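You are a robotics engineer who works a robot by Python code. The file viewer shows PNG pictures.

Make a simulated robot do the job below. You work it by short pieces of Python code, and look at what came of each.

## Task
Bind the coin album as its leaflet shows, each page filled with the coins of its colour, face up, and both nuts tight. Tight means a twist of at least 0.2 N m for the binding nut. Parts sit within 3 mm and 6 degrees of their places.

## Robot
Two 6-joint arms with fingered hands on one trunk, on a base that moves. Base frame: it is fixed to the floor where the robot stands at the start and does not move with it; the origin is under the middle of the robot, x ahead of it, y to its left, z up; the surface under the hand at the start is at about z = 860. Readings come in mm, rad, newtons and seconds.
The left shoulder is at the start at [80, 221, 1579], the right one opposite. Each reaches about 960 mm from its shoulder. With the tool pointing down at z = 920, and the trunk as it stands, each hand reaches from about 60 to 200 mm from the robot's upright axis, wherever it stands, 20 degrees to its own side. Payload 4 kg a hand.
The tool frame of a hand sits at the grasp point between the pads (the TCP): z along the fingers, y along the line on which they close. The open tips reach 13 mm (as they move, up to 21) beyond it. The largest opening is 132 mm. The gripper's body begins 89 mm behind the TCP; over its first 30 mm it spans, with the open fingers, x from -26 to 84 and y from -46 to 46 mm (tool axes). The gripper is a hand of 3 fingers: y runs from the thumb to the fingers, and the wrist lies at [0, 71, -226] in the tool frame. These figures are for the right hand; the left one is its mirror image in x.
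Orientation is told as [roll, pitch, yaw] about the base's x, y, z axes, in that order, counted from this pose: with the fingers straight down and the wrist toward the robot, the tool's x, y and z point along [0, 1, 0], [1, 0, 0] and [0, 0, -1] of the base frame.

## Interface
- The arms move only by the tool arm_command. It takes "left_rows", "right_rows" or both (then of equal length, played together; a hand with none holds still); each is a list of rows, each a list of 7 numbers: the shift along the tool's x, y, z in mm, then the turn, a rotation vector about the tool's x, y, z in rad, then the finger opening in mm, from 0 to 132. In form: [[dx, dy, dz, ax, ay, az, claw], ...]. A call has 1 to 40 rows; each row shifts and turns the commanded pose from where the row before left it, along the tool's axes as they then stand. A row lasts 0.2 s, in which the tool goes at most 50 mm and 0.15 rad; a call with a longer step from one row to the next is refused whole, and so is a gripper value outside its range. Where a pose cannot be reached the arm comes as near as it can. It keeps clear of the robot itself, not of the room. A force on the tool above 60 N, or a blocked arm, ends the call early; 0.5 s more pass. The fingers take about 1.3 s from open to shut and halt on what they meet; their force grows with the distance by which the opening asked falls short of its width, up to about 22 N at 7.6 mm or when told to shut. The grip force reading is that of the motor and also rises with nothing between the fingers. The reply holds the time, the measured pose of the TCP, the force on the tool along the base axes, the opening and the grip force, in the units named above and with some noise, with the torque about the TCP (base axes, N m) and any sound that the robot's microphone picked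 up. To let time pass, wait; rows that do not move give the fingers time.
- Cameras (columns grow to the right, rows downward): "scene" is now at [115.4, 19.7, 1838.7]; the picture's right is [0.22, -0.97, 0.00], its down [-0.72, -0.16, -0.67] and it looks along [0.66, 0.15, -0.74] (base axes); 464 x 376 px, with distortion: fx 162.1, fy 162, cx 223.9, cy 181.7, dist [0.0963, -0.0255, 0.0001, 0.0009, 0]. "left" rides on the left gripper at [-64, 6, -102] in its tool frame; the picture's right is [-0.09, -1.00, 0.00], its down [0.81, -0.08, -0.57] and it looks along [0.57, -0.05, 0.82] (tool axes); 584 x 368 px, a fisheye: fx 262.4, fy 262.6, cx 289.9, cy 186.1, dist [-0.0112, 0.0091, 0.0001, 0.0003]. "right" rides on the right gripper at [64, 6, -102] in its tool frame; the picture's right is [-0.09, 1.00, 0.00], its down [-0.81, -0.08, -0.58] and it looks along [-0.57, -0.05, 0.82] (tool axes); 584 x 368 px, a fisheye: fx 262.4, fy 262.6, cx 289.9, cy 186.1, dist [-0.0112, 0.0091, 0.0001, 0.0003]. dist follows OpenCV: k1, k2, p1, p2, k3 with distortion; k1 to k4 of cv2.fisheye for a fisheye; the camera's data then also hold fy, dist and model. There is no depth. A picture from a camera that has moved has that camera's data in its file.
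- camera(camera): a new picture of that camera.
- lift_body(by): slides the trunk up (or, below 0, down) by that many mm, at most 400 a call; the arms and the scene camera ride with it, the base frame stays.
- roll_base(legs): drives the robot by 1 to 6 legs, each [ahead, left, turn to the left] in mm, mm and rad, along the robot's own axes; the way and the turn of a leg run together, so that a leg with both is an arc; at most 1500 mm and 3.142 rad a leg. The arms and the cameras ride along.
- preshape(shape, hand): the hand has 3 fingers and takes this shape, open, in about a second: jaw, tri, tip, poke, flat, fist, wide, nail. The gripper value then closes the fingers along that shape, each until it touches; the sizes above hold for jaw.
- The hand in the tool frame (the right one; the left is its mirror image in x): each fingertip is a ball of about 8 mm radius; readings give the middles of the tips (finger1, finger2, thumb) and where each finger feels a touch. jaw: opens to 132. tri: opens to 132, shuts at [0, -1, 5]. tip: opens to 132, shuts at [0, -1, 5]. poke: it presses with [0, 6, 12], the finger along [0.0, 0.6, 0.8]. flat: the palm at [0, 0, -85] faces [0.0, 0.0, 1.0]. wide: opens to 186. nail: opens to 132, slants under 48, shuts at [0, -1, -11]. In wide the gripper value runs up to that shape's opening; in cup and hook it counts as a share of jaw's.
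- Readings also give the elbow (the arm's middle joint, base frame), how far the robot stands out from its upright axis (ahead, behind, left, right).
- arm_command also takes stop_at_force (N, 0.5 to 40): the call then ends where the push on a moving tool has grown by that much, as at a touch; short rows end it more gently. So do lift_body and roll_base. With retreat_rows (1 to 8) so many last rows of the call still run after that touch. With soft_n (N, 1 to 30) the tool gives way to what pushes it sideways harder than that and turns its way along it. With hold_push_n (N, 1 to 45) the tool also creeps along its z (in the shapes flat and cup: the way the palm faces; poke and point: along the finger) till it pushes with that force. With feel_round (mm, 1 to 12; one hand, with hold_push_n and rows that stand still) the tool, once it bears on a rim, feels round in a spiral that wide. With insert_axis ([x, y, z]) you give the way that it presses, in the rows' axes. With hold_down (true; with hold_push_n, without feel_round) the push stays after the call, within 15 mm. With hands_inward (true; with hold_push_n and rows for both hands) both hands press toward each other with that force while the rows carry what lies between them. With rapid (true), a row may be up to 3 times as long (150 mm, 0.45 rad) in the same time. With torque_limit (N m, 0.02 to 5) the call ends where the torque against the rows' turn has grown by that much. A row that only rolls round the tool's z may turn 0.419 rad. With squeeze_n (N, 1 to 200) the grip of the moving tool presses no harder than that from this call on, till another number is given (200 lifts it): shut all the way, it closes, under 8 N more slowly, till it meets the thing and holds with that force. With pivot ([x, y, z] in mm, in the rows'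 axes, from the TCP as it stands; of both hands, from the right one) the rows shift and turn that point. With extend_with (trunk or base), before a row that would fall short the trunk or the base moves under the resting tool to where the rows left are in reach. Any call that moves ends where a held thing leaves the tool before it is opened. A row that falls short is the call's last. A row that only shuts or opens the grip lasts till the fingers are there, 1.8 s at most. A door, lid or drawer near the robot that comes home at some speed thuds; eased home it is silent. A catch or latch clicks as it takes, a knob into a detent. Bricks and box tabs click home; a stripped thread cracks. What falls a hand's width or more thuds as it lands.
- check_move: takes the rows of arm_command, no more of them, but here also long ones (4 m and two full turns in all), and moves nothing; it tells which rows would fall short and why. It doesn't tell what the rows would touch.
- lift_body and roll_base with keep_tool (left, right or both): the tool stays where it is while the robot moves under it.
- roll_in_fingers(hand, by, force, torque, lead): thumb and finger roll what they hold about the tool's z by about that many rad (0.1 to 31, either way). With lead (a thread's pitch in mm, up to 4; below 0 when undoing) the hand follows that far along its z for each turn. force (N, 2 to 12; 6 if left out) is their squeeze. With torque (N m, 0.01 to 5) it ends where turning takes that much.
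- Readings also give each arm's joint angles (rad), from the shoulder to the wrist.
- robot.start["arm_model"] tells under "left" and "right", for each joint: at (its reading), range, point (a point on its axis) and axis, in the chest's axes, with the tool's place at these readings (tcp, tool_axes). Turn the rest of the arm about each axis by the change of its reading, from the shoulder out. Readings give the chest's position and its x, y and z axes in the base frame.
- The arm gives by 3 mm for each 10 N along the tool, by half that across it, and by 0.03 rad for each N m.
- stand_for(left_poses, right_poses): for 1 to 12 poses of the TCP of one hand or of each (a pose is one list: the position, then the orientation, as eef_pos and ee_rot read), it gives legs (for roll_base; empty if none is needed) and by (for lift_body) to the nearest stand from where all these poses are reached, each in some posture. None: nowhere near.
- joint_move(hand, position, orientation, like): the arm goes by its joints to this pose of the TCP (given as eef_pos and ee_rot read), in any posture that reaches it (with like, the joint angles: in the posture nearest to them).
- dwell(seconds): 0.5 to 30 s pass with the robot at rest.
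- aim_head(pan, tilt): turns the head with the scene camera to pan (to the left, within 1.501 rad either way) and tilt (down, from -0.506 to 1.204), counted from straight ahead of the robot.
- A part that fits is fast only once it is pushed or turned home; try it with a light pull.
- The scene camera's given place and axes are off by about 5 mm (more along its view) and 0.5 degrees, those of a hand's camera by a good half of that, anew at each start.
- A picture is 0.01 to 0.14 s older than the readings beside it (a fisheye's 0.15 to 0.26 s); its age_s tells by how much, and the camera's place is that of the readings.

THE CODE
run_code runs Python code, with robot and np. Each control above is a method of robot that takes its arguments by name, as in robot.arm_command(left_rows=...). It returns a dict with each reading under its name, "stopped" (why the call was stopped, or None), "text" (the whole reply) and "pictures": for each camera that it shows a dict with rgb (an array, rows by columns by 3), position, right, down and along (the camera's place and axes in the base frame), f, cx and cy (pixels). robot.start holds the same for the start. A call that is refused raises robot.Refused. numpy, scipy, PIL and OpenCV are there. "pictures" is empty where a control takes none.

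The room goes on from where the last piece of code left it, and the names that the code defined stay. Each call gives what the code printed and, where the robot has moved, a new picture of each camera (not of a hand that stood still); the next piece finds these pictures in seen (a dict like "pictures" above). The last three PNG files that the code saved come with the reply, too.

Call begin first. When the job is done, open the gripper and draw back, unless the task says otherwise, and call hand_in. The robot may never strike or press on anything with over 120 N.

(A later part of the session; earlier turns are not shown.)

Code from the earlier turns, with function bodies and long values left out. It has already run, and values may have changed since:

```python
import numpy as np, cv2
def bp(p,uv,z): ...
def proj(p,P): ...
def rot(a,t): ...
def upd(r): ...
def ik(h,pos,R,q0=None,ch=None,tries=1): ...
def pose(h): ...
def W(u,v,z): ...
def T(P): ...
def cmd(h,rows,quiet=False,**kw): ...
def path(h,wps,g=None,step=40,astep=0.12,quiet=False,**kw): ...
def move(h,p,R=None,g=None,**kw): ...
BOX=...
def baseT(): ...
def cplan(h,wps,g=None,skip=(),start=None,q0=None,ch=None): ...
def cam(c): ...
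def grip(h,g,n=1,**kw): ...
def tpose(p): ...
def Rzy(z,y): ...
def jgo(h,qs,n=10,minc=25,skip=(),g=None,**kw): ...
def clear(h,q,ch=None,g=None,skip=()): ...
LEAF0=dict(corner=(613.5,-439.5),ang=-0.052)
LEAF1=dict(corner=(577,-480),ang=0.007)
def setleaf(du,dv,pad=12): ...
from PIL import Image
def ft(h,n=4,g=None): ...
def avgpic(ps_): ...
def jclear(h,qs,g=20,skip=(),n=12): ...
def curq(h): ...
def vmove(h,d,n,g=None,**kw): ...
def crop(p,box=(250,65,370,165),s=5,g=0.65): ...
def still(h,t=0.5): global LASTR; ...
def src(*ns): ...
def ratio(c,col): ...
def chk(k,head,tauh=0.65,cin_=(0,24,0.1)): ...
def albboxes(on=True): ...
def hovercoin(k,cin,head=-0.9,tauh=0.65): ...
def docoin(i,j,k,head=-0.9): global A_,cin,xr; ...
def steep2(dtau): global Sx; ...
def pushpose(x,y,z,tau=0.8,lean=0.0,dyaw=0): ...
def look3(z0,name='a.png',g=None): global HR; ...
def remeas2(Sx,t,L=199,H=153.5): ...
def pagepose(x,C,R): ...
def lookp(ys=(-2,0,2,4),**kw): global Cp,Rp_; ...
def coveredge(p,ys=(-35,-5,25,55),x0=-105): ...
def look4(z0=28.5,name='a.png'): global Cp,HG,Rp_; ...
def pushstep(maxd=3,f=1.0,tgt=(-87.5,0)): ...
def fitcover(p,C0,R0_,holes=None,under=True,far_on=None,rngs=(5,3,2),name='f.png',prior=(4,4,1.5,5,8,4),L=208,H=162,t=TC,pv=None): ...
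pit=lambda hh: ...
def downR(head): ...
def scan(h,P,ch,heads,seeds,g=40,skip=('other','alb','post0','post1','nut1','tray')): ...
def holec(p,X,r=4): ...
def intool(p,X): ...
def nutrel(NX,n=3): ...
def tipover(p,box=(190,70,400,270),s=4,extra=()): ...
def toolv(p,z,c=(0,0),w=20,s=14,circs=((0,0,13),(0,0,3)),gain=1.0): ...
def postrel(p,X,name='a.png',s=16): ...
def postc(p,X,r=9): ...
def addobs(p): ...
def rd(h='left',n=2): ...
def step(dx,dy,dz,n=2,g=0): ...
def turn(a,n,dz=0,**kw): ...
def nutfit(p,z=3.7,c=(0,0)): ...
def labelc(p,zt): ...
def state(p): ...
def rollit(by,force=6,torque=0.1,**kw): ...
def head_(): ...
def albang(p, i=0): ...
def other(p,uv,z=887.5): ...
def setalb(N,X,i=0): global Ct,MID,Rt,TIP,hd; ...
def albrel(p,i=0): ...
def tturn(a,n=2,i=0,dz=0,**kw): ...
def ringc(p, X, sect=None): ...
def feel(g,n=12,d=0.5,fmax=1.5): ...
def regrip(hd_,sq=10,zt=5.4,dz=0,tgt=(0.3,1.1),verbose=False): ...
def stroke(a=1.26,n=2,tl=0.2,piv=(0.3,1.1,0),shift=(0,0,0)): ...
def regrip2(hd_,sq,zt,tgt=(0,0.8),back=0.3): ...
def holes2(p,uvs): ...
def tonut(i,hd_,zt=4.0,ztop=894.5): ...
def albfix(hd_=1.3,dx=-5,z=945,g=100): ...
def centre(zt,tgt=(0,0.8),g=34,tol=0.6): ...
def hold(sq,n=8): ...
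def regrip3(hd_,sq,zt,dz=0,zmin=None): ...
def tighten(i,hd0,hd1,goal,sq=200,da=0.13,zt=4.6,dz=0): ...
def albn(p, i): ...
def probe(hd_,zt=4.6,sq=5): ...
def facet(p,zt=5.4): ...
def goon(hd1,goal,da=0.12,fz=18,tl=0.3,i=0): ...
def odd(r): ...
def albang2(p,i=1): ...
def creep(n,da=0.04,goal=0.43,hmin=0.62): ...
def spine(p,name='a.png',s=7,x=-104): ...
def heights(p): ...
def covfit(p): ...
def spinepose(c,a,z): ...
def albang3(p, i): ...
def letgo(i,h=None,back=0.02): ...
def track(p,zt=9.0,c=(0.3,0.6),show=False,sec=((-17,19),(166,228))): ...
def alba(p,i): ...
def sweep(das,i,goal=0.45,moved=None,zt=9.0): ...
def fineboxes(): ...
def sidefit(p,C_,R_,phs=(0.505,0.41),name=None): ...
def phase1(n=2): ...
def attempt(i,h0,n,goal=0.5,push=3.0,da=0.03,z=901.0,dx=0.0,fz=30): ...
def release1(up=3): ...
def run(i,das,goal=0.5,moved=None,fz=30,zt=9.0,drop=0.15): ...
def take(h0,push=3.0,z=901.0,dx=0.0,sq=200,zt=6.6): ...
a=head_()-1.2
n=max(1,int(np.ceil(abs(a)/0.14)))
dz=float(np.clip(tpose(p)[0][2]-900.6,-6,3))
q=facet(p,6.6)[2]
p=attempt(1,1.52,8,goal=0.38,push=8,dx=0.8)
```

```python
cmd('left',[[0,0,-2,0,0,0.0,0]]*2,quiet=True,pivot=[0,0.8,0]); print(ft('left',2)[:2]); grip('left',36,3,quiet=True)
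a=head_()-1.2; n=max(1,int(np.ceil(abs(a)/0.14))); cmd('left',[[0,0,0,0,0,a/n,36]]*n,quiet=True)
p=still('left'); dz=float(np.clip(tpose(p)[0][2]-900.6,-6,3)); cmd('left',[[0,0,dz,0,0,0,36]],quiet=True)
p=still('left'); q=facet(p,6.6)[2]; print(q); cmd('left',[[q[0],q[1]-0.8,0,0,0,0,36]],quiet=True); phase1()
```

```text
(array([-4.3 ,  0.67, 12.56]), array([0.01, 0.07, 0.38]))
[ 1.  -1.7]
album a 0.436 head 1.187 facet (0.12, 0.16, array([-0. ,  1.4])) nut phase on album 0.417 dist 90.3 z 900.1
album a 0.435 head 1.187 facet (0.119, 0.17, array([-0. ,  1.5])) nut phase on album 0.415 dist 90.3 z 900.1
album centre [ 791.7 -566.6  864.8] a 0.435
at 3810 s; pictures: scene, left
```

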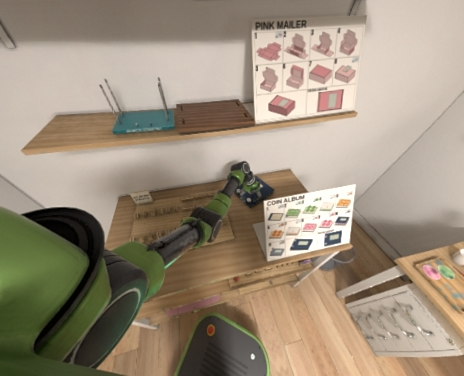

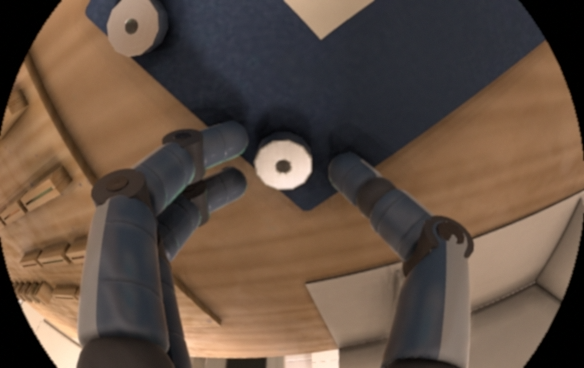

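```python
cmd('left',[[0,0,-10,0,0,0,36]]*4,quiet=True)
print(pose('left')[0], T(pose('left')[0]), head_(), baseT())
src('setleaf','cplan','clear','vmove','move','path','tiltR','downR','drive','ik','CH','transit')
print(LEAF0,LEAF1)
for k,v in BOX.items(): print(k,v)
```

```text
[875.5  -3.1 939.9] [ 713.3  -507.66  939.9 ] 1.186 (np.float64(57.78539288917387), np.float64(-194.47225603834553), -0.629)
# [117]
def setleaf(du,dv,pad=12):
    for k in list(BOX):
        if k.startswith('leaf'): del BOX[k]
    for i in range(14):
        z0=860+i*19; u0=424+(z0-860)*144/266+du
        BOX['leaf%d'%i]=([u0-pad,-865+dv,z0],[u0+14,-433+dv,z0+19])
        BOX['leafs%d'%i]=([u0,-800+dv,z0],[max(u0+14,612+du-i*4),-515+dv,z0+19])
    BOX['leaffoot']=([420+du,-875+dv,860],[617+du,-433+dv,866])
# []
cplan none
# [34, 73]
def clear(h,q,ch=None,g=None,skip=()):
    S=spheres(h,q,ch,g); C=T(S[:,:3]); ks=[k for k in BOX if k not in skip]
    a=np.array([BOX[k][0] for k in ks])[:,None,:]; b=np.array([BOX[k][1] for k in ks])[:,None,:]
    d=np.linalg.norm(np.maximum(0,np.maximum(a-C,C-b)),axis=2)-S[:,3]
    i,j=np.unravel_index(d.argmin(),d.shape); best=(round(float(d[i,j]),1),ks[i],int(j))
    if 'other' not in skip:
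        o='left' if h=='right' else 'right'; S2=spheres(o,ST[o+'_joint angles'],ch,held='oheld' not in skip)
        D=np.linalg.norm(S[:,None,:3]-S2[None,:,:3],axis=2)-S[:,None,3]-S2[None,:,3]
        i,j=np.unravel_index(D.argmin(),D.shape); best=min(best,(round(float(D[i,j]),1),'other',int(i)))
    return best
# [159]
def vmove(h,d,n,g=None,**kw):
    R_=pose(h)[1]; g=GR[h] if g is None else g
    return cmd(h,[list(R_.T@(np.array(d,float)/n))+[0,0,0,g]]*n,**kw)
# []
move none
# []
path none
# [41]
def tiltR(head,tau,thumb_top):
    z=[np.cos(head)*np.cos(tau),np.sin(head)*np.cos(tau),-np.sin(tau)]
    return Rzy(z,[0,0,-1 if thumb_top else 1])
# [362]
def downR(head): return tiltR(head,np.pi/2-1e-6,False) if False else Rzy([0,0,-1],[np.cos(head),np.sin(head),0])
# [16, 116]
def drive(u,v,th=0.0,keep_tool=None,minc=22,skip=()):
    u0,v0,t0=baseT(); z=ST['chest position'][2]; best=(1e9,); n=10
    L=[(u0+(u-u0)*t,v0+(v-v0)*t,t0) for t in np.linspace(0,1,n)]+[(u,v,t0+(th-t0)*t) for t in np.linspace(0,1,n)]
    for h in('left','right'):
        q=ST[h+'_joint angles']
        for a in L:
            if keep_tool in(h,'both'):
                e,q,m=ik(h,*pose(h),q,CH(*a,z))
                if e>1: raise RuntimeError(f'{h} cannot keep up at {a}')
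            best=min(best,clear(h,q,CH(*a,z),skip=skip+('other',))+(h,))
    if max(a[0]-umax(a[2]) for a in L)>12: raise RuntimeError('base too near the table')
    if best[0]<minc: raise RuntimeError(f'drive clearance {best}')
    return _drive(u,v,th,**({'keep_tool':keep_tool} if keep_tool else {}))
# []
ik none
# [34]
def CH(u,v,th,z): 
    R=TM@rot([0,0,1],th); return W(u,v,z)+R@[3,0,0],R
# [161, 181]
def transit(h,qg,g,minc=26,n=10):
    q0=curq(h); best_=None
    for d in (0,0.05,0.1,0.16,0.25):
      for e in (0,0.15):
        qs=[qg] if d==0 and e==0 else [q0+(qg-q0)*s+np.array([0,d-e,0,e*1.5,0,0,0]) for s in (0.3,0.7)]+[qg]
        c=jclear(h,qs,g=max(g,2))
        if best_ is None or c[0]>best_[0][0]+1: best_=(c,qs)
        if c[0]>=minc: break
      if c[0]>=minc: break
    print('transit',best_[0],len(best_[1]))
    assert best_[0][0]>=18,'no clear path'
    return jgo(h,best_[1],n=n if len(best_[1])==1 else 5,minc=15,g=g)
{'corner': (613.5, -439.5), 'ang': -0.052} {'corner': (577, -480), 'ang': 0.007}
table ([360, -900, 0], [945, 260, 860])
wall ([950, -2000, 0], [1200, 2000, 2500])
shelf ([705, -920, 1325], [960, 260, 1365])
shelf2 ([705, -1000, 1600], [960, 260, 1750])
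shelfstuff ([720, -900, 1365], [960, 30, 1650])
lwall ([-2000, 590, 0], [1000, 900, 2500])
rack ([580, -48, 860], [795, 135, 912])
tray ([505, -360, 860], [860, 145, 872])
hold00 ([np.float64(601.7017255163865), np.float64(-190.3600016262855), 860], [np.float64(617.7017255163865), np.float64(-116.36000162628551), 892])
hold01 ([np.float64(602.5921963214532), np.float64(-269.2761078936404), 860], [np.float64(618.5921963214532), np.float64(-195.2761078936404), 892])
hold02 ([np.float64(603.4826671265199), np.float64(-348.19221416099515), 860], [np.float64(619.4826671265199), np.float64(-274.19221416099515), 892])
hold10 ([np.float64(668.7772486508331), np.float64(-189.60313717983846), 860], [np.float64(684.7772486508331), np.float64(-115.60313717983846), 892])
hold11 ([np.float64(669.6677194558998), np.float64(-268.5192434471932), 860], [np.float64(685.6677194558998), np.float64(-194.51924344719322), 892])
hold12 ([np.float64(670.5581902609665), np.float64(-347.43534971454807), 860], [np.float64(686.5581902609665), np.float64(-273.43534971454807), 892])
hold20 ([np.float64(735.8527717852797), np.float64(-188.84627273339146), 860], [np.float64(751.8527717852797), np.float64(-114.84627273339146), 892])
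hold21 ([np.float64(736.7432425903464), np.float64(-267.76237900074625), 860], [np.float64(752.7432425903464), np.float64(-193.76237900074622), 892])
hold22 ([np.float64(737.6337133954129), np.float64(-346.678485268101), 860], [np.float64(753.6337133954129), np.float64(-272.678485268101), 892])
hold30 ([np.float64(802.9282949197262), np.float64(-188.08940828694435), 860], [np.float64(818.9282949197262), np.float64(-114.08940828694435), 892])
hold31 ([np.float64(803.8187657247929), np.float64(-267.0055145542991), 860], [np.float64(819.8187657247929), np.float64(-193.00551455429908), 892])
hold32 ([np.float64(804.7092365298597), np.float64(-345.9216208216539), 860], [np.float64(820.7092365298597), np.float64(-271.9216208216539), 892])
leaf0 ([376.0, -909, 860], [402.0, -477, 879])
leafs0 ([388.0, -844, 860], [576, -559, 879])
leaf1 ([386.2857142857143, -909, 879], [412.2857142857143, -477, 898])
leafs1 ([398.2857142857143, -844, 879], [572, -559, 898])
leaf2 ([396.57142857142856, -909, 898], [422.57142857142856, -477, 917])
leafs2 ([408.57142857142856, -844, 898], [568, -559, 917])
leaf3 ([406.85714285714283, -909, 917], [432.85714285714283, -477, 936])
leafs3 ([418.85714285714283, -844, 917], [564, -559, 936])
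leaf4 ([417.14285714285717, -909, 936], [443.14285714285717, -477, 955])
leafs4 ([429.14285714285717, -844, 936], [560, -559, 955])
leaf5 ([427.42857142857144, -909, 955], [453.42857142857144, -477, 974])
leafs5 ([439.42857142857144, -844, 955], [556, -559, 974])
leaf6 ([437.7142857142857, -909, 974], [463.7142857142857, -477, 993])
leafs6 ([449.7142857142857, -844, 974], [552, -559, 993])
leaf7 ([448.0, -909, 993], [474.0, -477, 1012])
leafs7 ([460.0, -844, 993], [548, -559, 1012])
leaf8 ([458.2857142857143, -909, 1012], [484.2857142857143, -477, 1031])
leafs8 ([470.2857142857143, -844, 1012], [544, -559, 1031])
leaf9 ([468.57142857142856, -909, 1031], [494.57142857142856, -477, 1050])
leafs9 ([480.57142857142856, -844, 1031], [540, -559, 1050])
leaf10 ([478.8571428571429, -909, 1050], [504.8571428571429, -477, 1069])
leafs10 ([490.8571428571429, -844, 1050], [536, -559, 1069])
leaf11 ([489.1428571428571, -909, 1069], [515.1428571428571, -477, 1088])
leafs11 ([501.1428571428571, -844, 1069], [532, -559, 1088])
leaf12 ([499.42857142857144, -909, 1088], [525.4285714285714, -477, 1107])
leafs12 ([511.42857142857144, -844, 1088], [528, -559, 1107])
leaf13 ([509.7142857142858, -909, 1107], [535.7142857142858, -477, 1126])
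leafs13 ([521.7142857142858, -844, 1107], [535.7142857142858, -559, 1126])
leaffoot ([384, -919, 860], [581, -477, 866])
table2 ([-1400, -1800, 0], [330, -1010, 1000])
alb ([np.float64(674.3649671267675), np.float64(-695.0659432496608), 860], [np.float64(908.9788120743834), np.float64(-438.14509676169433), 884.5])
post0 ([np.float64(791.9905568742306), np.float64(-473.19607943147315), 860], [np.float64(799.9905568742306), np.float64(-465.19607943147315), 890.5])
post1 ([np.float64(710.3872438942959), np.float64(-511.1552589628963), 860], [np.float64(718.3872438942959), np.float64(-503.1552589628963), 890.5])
at 3811 s; pictures: scene, left
```

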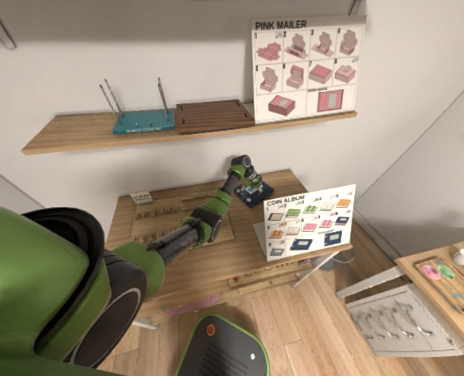

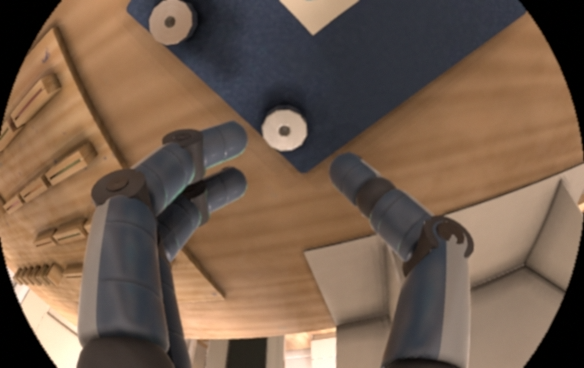

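```python
src('proj','bp','crop','cam','still','avgpic','cor','hstack','tpose','jgo','jclear','curq','grip','ft','cmd','Rzy')
print(robot.start['pictures'].keys())
```

```text
# []
proj none
# []
bp none
# [177]
# [5, 29]
# [169, 234]
# [151]
# []
cor none
# []
hstack none
# [32]
# [54]
# [152]
# [156]
# [29, 31]
# [133]
# []
cmd none
# [41]
dict_keys(['scene', 'right', 'left'])
at 3811 s; pictures: none, as the robot has not moved
```

```python
p0=robot.start['pictures']['scene']; p1=avgpic([cam('scene') for _ in range(4)])
Image.fromarray(np.array(Image.fromarray(p0['rgb']).resize((464*3,376*3),Image.BICUBIC))).save('s0.png')
Image.fromarray(crop(p1,(235,160,385,280),8,0.9)).save('s1.png')
print(p0['position'],p1['position'])
```

```text
[ 115.4   19.7 1838.7] [ 267.8  -89.1 1662.5]
at 3811 s; pictures: s0.png, s1.png
```

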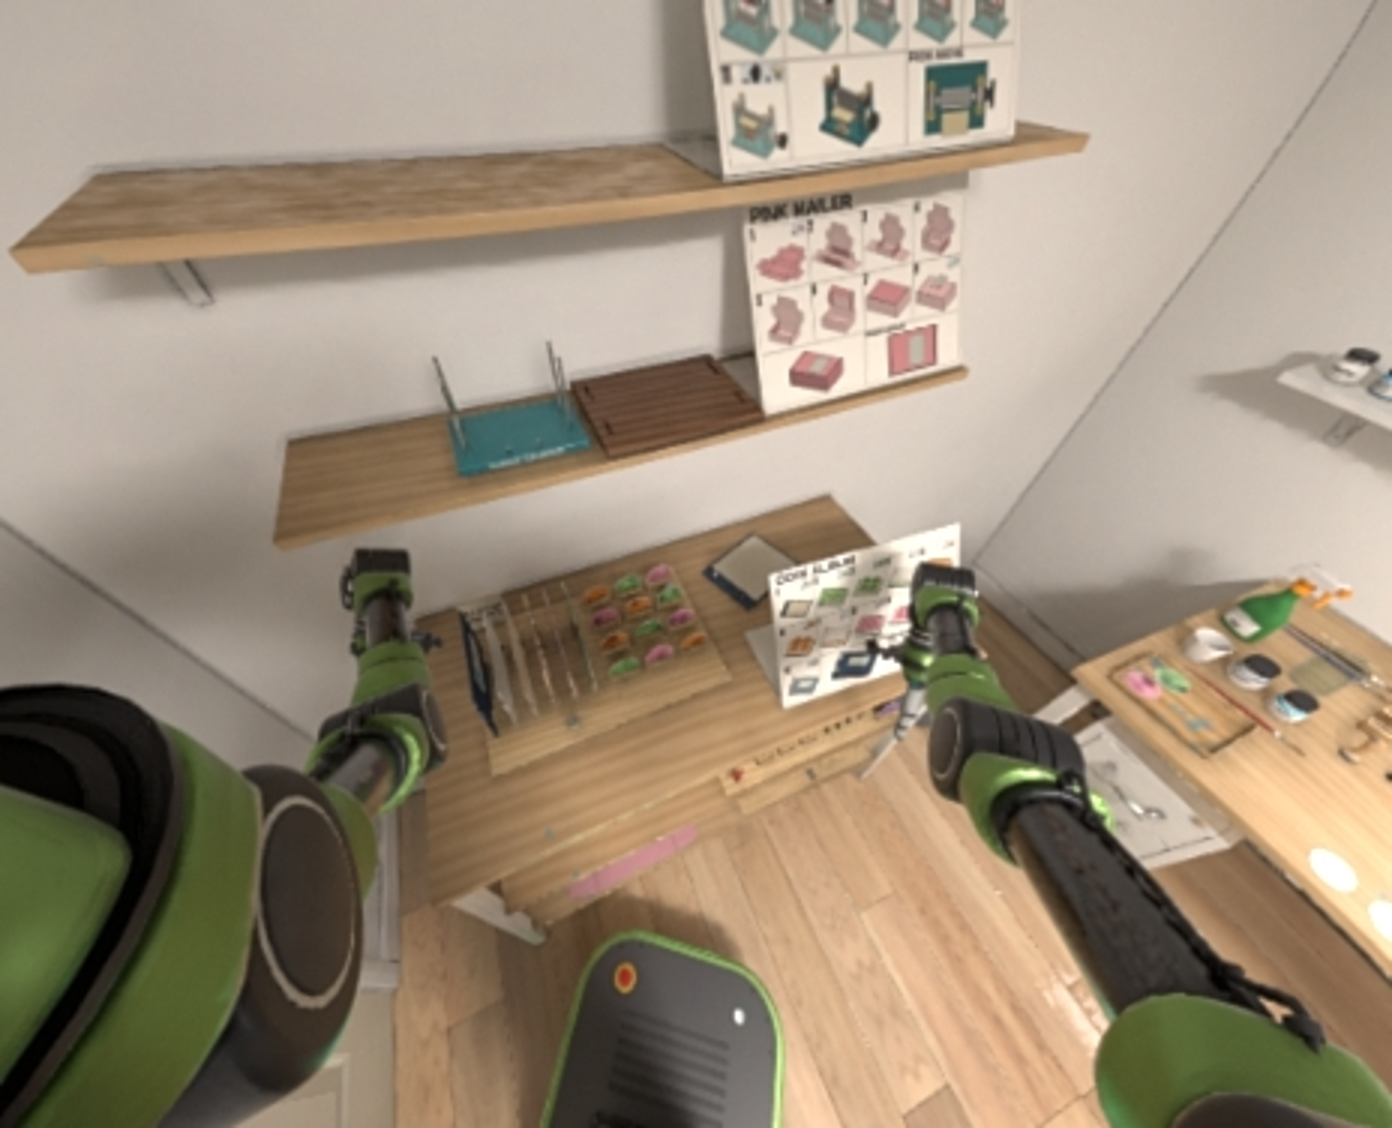

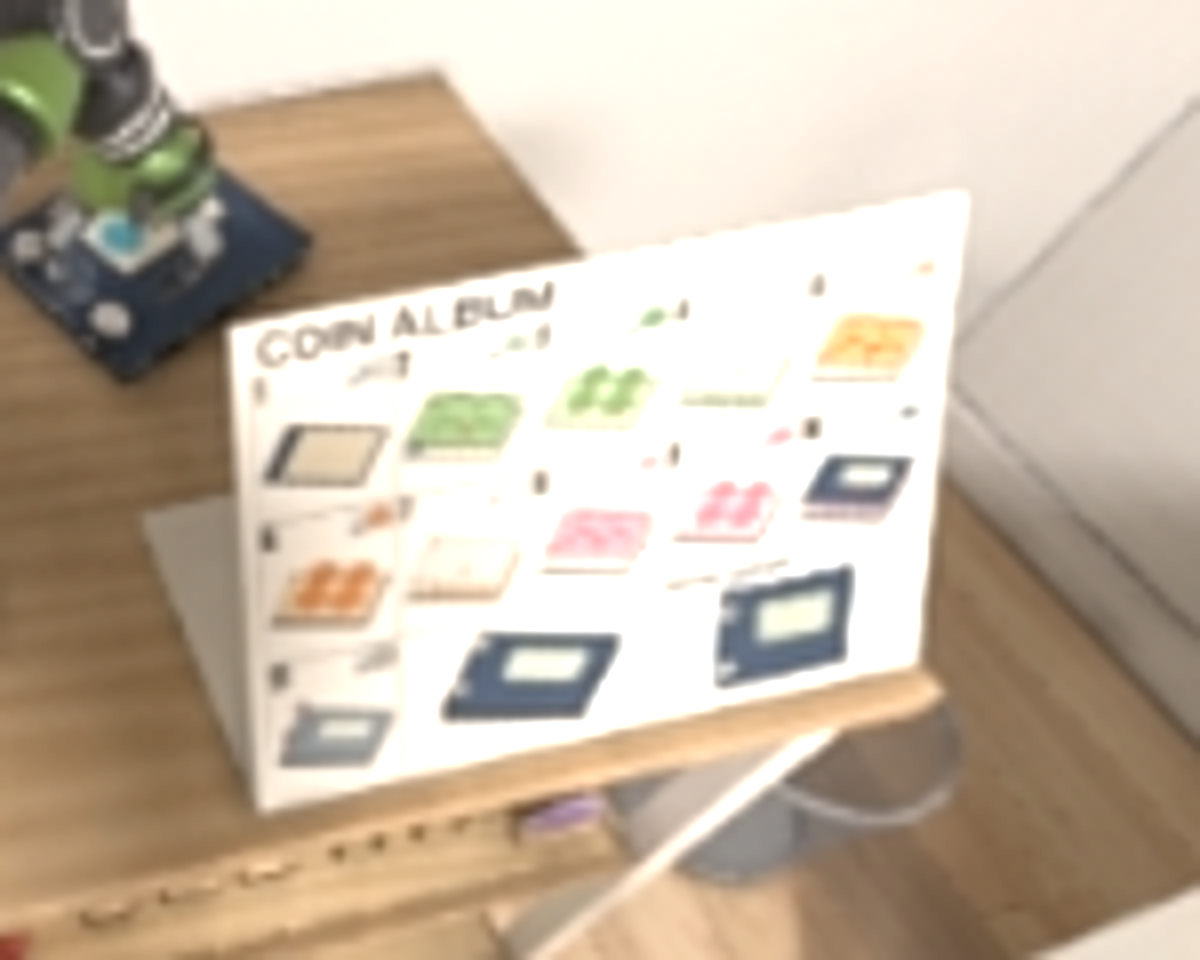

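```python
f0=lambda x,y:((x+.5)/3-.5,(y+.5)/3-.5); f1=lambda x,y:(235+(x+.5)/8-.5,160+(y+.5)/8-.5)
for nm,a,b,z in [('rearL',(744,635),(141,515),864),('botL',(782,708),(260,812),864),('topL',(768,574),(229,326),1126),('topR',(960,522),(968,190),1126)]:
    print(nm,T(bp(p0,f0(*a),z)).round(0),T(bp(p1,f1(*b),z)).round(0))
print('botR',T(bp(p1,f1(919,664),864)).round(0))
print('table corner far right',T(bp(p0,f0(830,496),860)).round(0),T(bp(p1,f1(440,70),860)).round(0),'near right',T(bp(p1,f1(942,688),860)).round(0))
pl=avgpic([cam('left') for _ in range(3)])
print(T(bp(pl,(305,249),865)))
```

```text
rearL [[ 606. -435.  864.]] [[ 574. -477.  864.]]
botL [[ 424. -425.  864.]] [[ 384. -478.  864.]]
topL [[ 572. -436. 1126.]] [[ 532. -476. 1126.]]
topR [[ 546. -857. 1126.]] [[ 534. -897. 1126.]]
botR [[ 384. -898.  864.]]
table corner far right [[ 938. -898.  860.]] [[ 948. -901.  860.]] near right [[ 370. -903.  860.]]
[[ 577.06 -481.58  865.  ]]
at 3811 s; pictures: none, as the robot has not moved
```

```python
d_=np.array([148,0,262.]); d_/=np.linalg.norm(d_); nB=np.array([d_[2],0,-d_[0]])  # nB points behind the board
def edgeP(z,dv=0): return W(384+(z-864)*148/262+2.5*nB[0],-477+dv,z+2.5*nB[2])
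q0=curq('left'); print(q0)
for z in (950,990):
  for sg in (1,-1):
    for al in (0,0.35,0.7,1.0):
        zz=np.array([0,-1,0])*np.cos(al)-d_*np.sin(al); R=Rzy(zz,sg*nB); P=edgeP(z,-18)
        e,q,m=ik('left',P,R,q0,tries=1)
        print(z,sg,al,round(e,1),np.round(q,2),round(m,2),clear('left',q,None,50,skip=tuple(k for k in BOX if k.startswith('leaf') and k!='leaffoot')))
```

```text
[-0.04  0.72  0.    1.03  0.67 -1.53  1.9 ]
950 1 0 0.0 [-0.09 -0.11  0.    1.46  1.9  -1.56  0.18] 0.45 (-9.3, 'tray', 13)
950 1 0.35 0.0 [-0.05 -0.05  0.    1.6   1.66 -1.66  0.6 ] 0.35 (46.3, 'leaffoot', 3)
950 1 0.7 0.0 [-0.08  0.08  0.    1.63  1.49 -1.82  0.95] 0.19 (47.7, 'leaffoot', 0)
950 1 1.0 0.0 [-0.13  0.23  0.    1.56  1.39 -1.98  1.19] 0.03 (49.2, 'leaffoot', 0)
950 -1 0 0.0 [-0.43 -0.36  0.    1.88  2.77  0.3   2.37] 0.09 (14.0, 'table', 9)
950 -1 0.35 27.9 [-0.48 -0.31  0.    2.04  2.86  0.73  2.05] 0.0 (47.4, 'table', 9)
950 -1 0.7 46.0 [-0.51 -0.16  0.    2.1   2.86  1.21  1.75] 0.0 (58.4, 'leaffoot', 2)
950 -1 1.0 190.5 [-0.34 -0.33  0.    1.72  1.61 -0.07  3.  ] 0.0 (-22.0, 'table', 9)
990 1 0 0.0 [-0.05 -0.09  0.    1.57  1.9  -1.56  0.31] 0.45 (29.8, 'tray', 13)
990 1 0.35 0.0 [-0.02 -0.01  0.    1.67  1.67 -1.68  0.72] 0.32 (85.3, 'hold02', 13)
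990 1 0.7 0.0 [-0.04  0.14  0.    1.68  1.52 -1.86  1.06] 0.15 (87.7, 'leaffoot', 0)
990 1 1.0 4.2 [-0.1   0.28  0.    1.6   1.44 -2.01  1.29] 0.0 (88.9, 'leaffoot', 0)
990 -1 0 7.5 [-0.39 -0.34  0.    1.98  2.86  0.4   2.27] 0.0 (52.7, 'table', 9)
990 -1 0.35 37.3 [-0.45 -0.28  0.    2.13  2.86  0.84  2.01] 0.0 (87.2, 'table', 9)
990 -1 0.7 52.9 [-0.48 -0.09  0.    2.17  2.86  1.34  1.68] 0.0 (99.4, 'leaffoot', 2)
990 -1 1.0 204.6 [-0.23 -0.31  0.    1.77  1.54 -0.2   3.  ] 0.0 (-4.6, 'table', 9)
at 3811 s; pictures: none, as the robot has not moved
```

```python
al=0.35; zz=np.array([0,-1,0])*np.cos(al)-d_*np.sin(al); RLf=Rzy(zz,nB); PLf=edgeP(955,-18)
Ppre=PLf-RLf[:,2]*85
e,qpre,m=ik('left',Ppre,RLf,q0); print(e,np.round(qpre,2),m,clear('left',qpre,None,50))
e,qe,m=ik('left',PLf+W(40,46,0),rot([0,0,1],-0.06)@RLf,qpre); print(e,np.round(qe,2),m)
e,qe2,m=ik('left',PLf+W(40,46,0)-RLf[:,2]*70,rot([0,0,1],-0.06)@RLf,qpre); print(e,np.round(qe2,2),m)
P0,R0_=pose('left')
wp1=[(W(713,-508,975),R0_),(W(650,-380,1000),R0_)]
print(cplan('left',wp1,g=36))
e,q1,m=ik('left',*wp1[-1],q0); print(np.round(q1,2),m)
print(jclear('left',[q1,qpre],g=40))
```

```text
2.6375340277352787e-13 [ 0.17 -0.13  0.    1.77  1.69 -1.87  0.71] 0.13903897862723236 (49.4, 'leaf6', 1)
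2.883468683581605e-13 [ 0.12  0.02  0.    1.55  1.66 -1.89  0.63] 0.12051519691003532
8.057846608100062 [ 0.28 -0.05  0.    1.69  1.7  -2.01  0.73] 4.440892098500626e-16
{'err': np.float64(0.0), 'margin': np.float64(0.1), 'clear': (50.7, 'shelf', 13), 'q': array([ 0.08,  0.42,  0.  ,  1.71,  0.73, -1.9 ,  2.07]), 'jump': np.float64(0.16)}
[ 0.08  0.42  0.    1.71  0.73 -1.9   2.07] 0.10488978218749878
(41.2, 'leaf5', 2)
at 3811 s; pictures: none, as the robot has not moved
```

```python
al=0.22; zz=np.array([0,-1,0])*np.cos(al)-d_*np.sin(al); RLf=Rzy(zz,nB); PLf=edgeP(968,-18)
Ppre=PLf-RLf[:,2]*80
sk=tuple(k for k in BOX if k.startswith('leaf') and k!='leaffoot')
e,qpre,m=ik('left',Ppre,RLf,q0); print(e,np.round(qpre,2),m,clear('left',qpre,None,50))
e,qe2,m=ik('left',PLf+W(40,46,0)-RLf[:,2]*60,rot([0,0,1],-0.06)@RLf,qpre); print(e,np.round(qe2,2),m,clear('left',qe2,None,50,sk))
c=jclear('left',[q1,qpre],g=40); print(c)
if c[0]>30 and e<1:
    path('left',wp1,g=36,quiet=True)
    r=robot.preshape(shape='jaw',hand='left'); upd(r); print(r['left_width'])
    grip('left',50,4,quiet=True)
    jgo('left',[qpre],g=50,minc=25)
    print(T(pose('left')[0]),T(Ppre))
```

```text
2.1972536965899017e-13 [ 0.17 -0.16  0.    1.74  1.75 -1.82  0.59] 0.18860011677112087 (49.0, 'leaf6', 2)
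5.94930319441511e-14 [ 0.28 -0.06  0.    1.63  1.76 -1.99  0.61] 0.014426789946759833 (42.8, 'hold00', 13)
(35.9, 'leaf5', 2)
132.1
t=3820.7 left T=[ 452.4 -415.2  985. ] rpy=[-1.355, 0.512, 0.002] F=[-0.  -0.2  0.5] w=50.0 gf=0.0 
[ 452.44 -415.22  985.  ] [ 453.51 -416.93  981.97]
at 3821 s; pictures: scene, left
```

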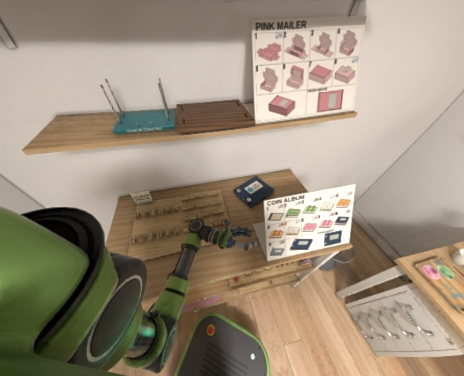

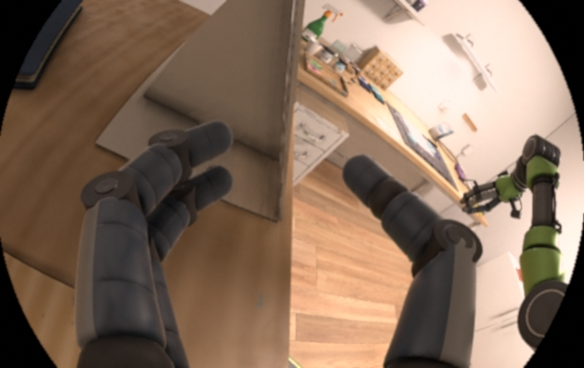

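```python
pl=still('left'); im=np.array(Image.fromarray(np.clip((pl['rgb']/255.)**0.7*280,0,255).astype(np.uint8)).resize((584*2,368*2),Image.BICUBIC))
import cv2
for z in range(864,1126,20):
    uv=np.ravel(proj(pl,edgeP(z))); cv2.circle(im,(int(uv[0]*2+.5),int(uv[1]*2+.5)),2,(255,0,0),-1)
for u in (384,480,577):
    uv=np.ravel(proj(pl,W(u,-478,864))); cv2.circle(im,(int(uv[0]*2+.5),int(uv[1]*2+.5)),2,(0,255,0),-1)
Image.fromarray(im).save('e.png')
```

```text
at 3821 s; pictures: scene, e.png
```

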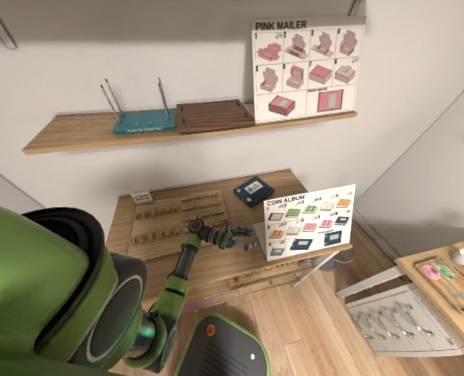

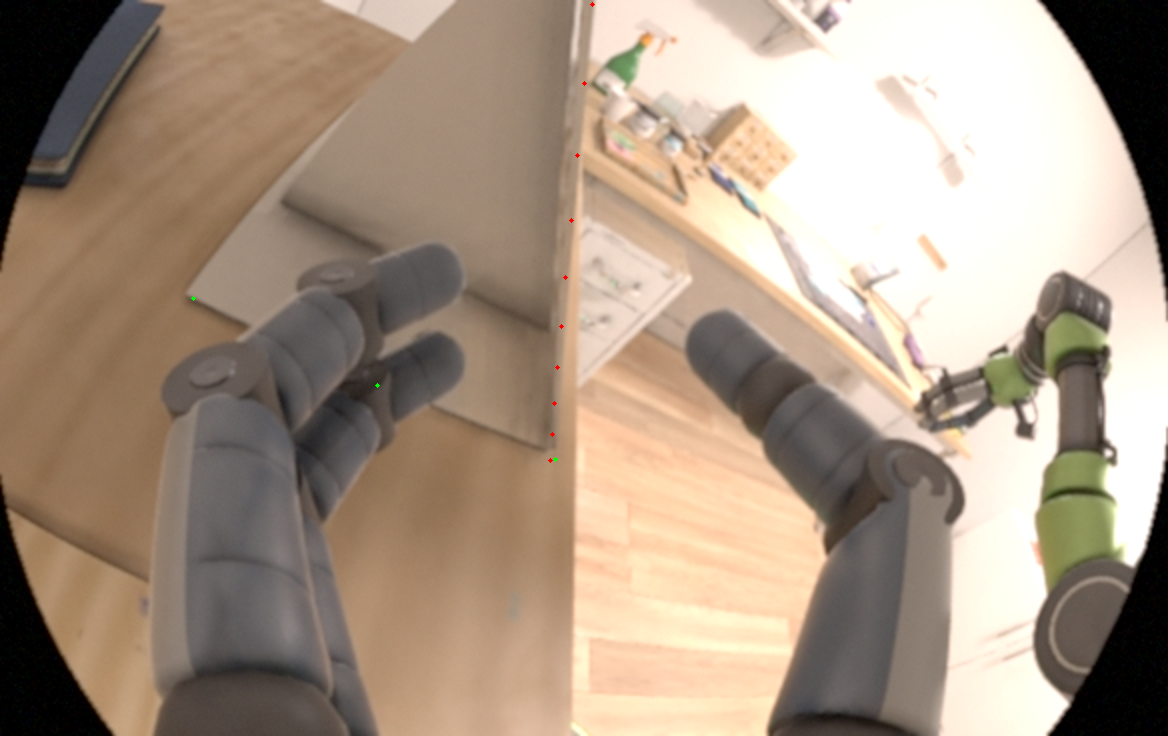

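```python
PLf=edgeP(968,-23)+W(*(2*nB))
r=move('left',PLf,RLf,g=50,step=10,quiet=True,stop_at_force=4); print(r['stopped'],T(pose('left')[0]),T(PLf),r['left_contact_force'])
pl=still('left'); im=np.array(Image.fromarray(np.clip((pl['rgb']/255.)**0.7*280,0,255).astype(np.uint8)).resize((584*2,368*2),Image.BICUBIC))
for z in range(864,1026,20):
    uv=np.ravel(proj(pl,edgeP(z,-4)+W(*(2*nB)))); cv2.circle(im,(int(uv[0]*2+.5),int(uv[1]*2+.5)),2,(255,0,0),-1)
Image.fromarray(im).save('e.png')
```

```text
None [ 446.62 -501.1   966.5 ] [ 446.67 -500.    965.79] [0.9, 0.5, -0.8]
at 3826 s; pictures: scene, left, e.png
```

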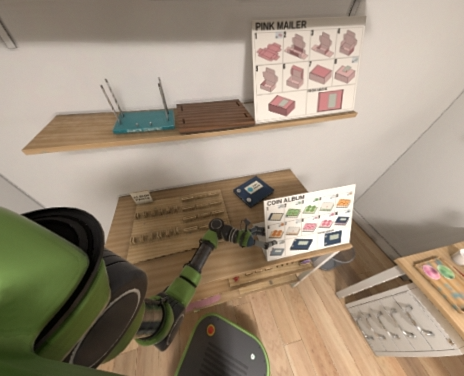

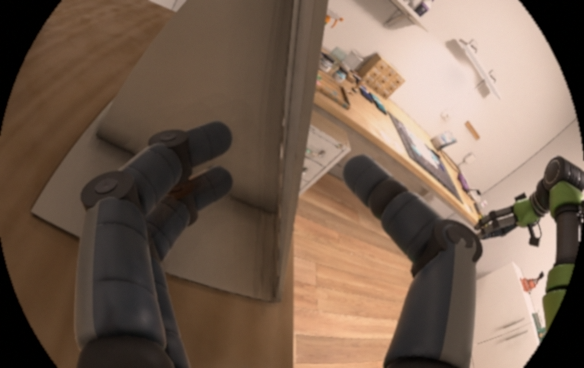

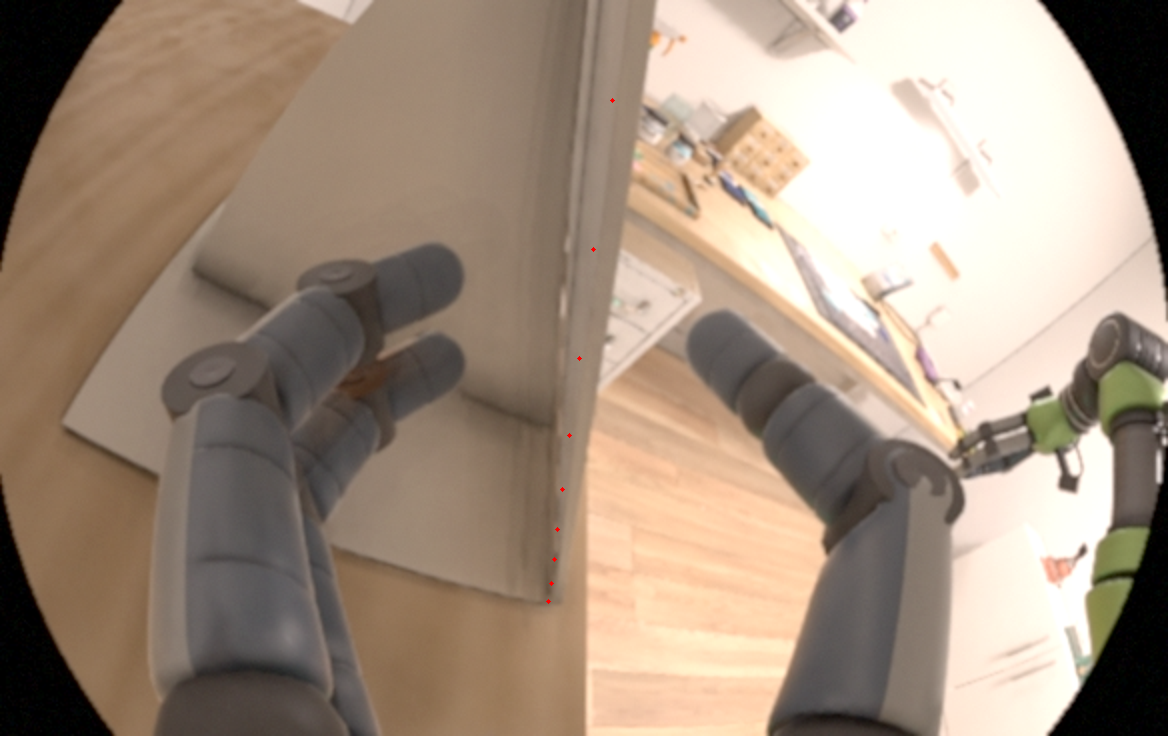

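```python
F0=ft('left',2)[0]; print('free',F0)
r=grip('left',0,10,squeeze_n=14,quiet=True); print(r['left_width'],r['left_contact_force'],r.get('left_touch'),r['left_fingertips'],odd(r))
print(ft('left',2)[:2])
```

```text
free [-0.29 -0.02  0.17]
1.5 [-0.1, -0.4, 1.3] [[-12.0, 1.5, 5.3], [11.0, 1.0, 4.9], [0.2, -2.0, 2.8]] [[-11.8, 7.0, 5.4], [12.5, 7.9, 5.5], [0.1, -8.8, 2.5]] {}
(array([ 0.3 , -1.08,  1.23]), array([ 0.01, -0.01,  0.01]))
at 3832 s; pictures: scene, left
```

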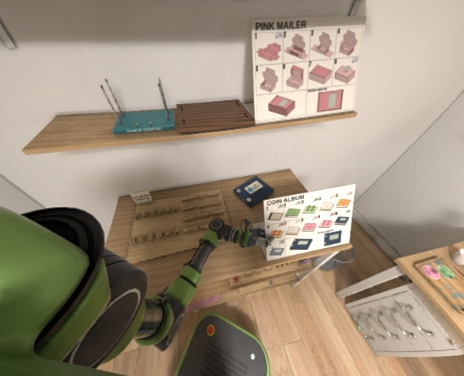

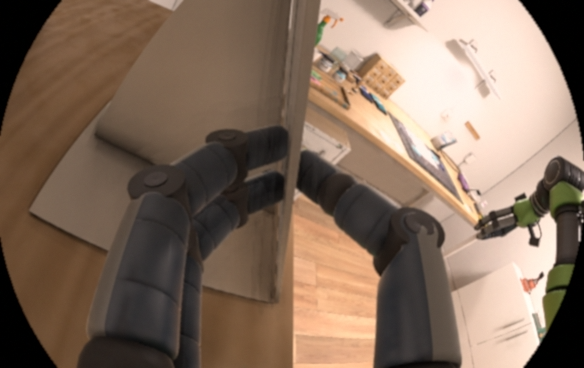

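```python
Pg,Rg=pose('left')
def slide(du,dv,n,da=0.0,lim=12):
    R_=pose('left')[1]
    row=list(R_.T@W(du/n,dv/n,0))+list(R_.T@np.array([0,0,da/n]))+[0]
    r=cmd('left',[row]*n,quiet=True,stop_at_force=lim)
    print(r['stopped'],T(pose('left')[0]-Pg).round(1),'F',T(np.array(r['left_contact_force'])).round(1),r['left_wrist_torque'],r['left_width'],r.get('left_touch'),odd(r))
slide(5,6,4,-0.01); slide(8,9,5,-0.02)
```

```text
None [3.6 4.9 0.5] F [-0.8 -0.8  3.4] [-0.04, 0.01, 0.0] 1.3 [[-12.5, 0.4, 5.3], [10.9, 0.9, 4.7], [-0.5, -1.5, 3.0]] {}
None [11.8 14.1 -0.1] F [-0.7 -1.8  3.5] [0.0, -0.03, 0.0] 1.0 [[-12.2, 1.2, 4.2], [11.6, 0.9, 5.3], [0.1, -2.0, 3.0]] {}
at 3835 s; pictures: scene, left
```

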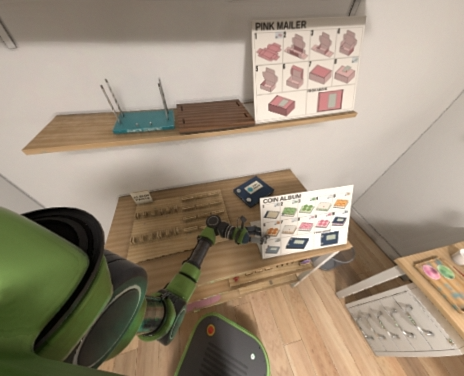

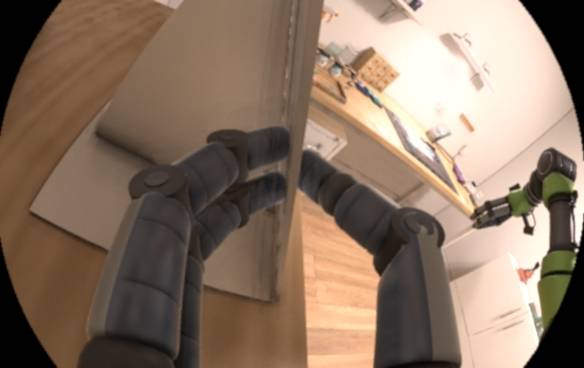

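```python
slide(12,15,8,-0.02); slide(12,15,8,-0.02)
robot.dwell(seconds=0.5); p1=avgpic([cam('scene') for _ in range(4)])
im=crop(p1,(235,160,385,280),8,1.2)
for P in [(424,-425,864),(572,-436,1126),(546,-857,1126),(606,-435,864),(398,-846,864)]:
    uv=np.ravel(proj(p1,W(*P))); cv2.circle(im,(int((uv[0]-235+.5)*8),int((uv[1]-160+.5)*8)),4,(255,0,0),-1)
Image.fromarray(im).save('s1.png')
```

```text
None [24.1 27.8 -1.2] F [-1.9 -3.   2.5] [-0.01, -0.01, 0.02] 1.0 [[-12.2, 1.1, 4.7], [11.2, 0.9, 4.6], [0.5, -1.7, 3.8]] {}
None [37.1 42.3  0.8] F [-2.3 -2.2  2.9] [0.0, -0.01, 0.02] 1.0 [[-11.8, 1.1, 3.7], [11.1, 0.9, 3.8], [-0.4, -2.1, 3.4]] {}
at 3839 s; pictures: scene, left, s1.png
```

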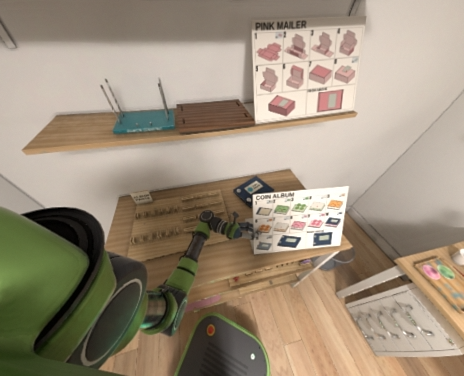

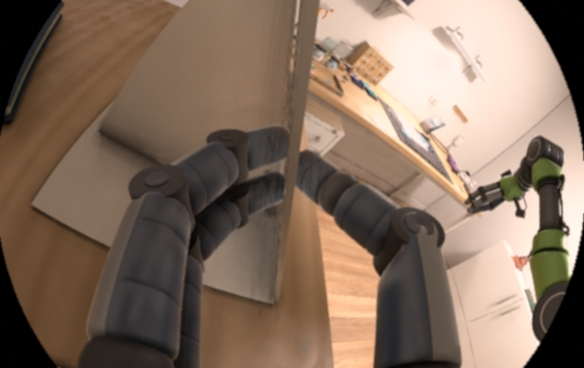

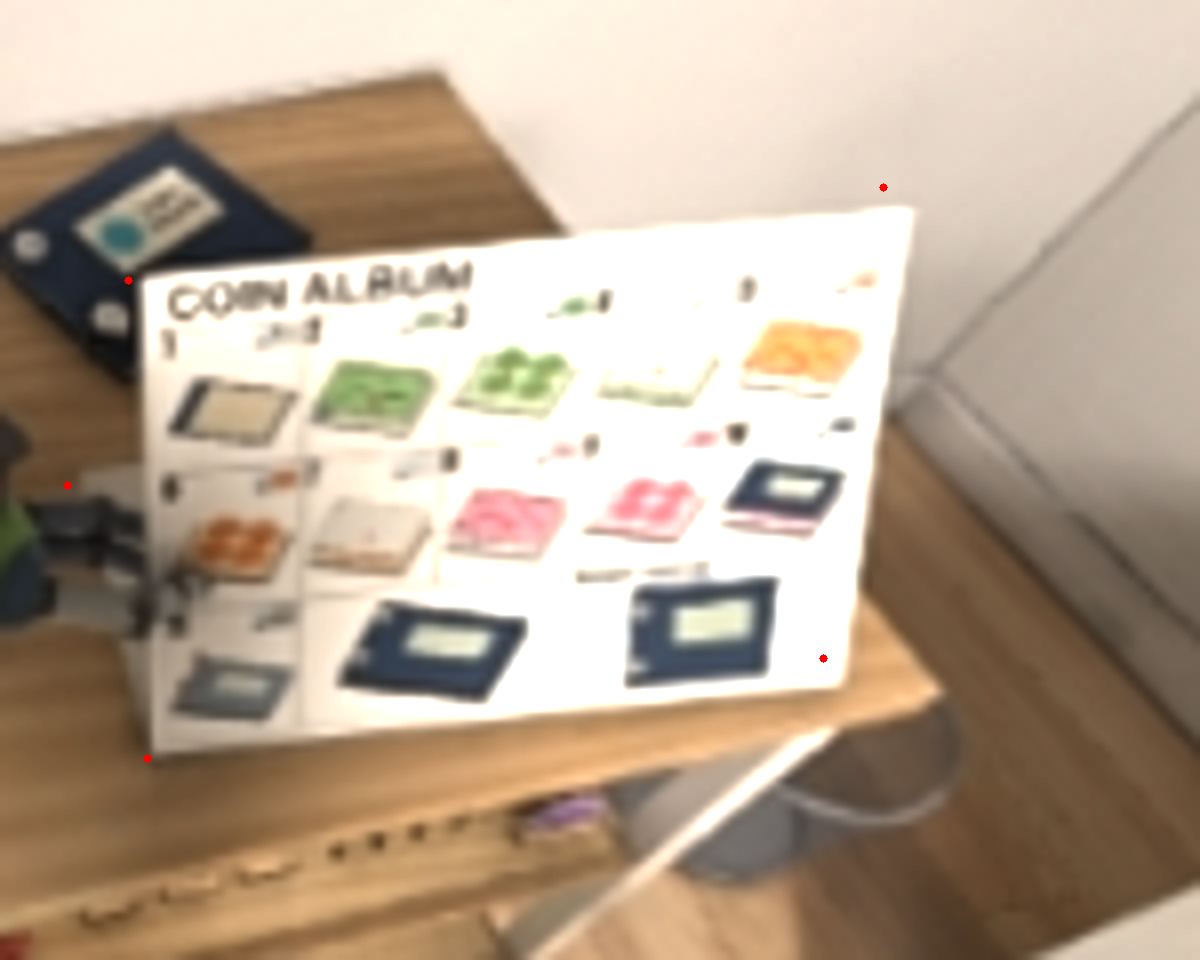

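```python
slide(1,7,4,-0.02)
vmove('left',[0,0,1.0],1,g=0,quiet=True); print(ft('left',2)[:2])
r=grip('left',56,5,quiet=True); print(r['left_width'],r['left_contact_force'],odd(r))
P,R=pose('left'); e,q,m=ik('left',P-R[:,2]*55,R,curq('left')); print(e,np.round(q,2),m)
```

```text
None [40.  46.8  0. ] F [ 0.2 -2.3  3.4] [0.01, -0.06, 0.04] 0.5 [[-12.4, 1.3, 3.7], [10.8, 1.4, 5.5], [0.1, -2.2, 3.4]] {}
(array([ 0.72, -0.53,  0.26]), array([ 0.01, -0.01,  0.  ]))
55.7 [-0.9, -0.8, -0.2] {}
1.1356513064757289e-12 [ 0.27 -0.02  0.    1.58  1.76 -2.    0.61] 0.006993425434805189
at 3844 s; pictures: scene, left
```

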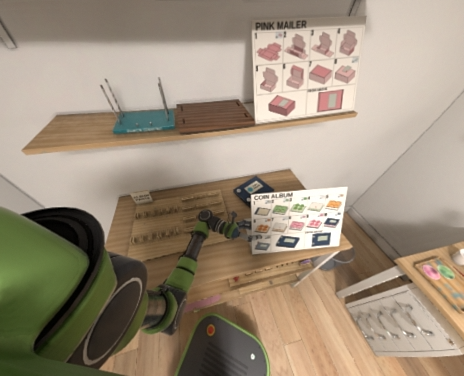

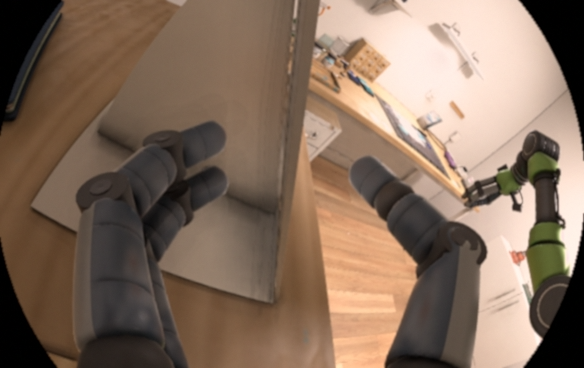

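```python
r=cmd('left',[[0,0,-10,0,0,0,56]]*5,quiet=True,stop_at_force=5); print(r['stopped'],T(pose('left')[0]))
setleaf(0,-2)
P,R=pose('left'); R2=rot([0,0,1],0.4)@R; P2=P+W(10,60,25)
res=cplan('left',[(P2,R2)],g=56); print(res, clear('left',curq('left'),None,56))
src('viewalb','albfix','flatv')
```

```text
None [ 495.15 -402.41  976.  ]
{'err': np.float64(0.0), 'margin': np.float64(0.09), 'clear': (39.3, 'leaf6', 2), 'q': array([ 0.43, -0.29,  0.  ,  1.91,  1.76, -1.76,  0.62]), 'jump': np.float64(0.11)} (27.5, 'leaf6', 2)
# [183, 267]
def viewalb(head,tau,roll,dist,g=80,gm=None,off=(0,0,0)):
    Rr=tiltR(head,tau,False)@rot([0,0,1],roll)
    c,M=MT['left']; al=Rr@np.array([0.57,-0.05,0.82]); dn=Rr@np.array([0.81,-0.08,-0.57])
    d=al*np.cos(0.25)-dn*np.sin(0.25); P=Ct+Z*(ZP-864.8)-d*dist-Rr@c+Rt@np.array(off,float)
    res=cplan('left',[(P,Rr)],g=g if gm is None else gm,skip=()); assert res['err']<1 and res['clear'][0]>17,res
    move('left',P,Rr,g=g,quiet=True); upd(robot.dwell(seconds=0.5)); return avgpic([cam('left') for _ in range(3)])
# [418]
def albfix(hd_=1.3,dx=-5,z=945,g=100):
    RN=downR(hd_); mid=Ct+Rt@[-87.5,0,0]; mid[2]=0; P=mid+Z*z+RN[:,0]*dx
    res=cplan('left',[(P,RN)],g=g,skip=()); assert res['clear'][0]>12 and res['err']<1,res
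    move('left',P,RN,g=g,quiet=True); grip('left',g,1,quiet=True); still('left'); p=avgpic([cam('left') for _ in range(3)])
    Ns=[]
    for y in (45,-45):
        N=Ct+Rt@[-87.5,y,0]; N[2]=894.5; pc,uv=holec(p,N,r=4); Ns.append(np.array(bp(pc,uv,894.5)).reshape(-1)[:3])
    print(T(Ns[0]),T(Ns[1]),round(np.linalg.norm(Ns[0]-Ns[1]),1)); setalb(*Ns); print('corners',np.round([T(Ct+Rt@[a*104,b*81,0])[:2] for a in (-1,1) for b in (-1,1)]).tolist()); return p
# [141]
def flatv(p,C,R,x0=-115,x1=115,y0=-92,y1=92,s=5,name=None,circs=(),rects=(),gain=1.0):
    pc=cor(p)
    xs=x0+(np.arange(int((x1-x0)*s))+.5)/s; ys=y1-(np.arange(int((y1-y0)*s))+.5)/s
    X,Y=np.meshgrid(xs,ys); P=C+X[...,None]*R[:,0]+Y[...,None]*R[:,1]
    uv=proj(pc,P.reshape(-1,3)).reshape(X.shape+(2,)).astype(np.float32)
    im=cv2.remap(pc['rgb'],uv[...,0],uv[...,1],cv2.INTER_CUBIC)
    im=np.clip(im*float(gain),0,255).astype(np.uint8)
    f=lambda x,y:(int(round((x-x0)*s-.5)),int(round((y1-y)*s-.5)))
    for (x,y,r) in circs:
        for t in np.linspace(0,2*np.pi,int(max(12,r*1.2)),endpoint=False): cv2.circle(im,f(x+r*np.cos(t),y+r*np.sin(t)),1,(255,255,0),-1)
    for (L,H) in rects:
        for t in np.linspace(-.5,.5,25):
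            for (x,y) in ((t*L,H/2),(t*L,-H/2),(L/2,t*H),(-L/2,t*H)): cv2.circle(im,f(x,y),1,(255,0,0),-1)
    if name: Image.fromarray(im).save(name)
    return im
at 3846 s; pictures: scene, left
```

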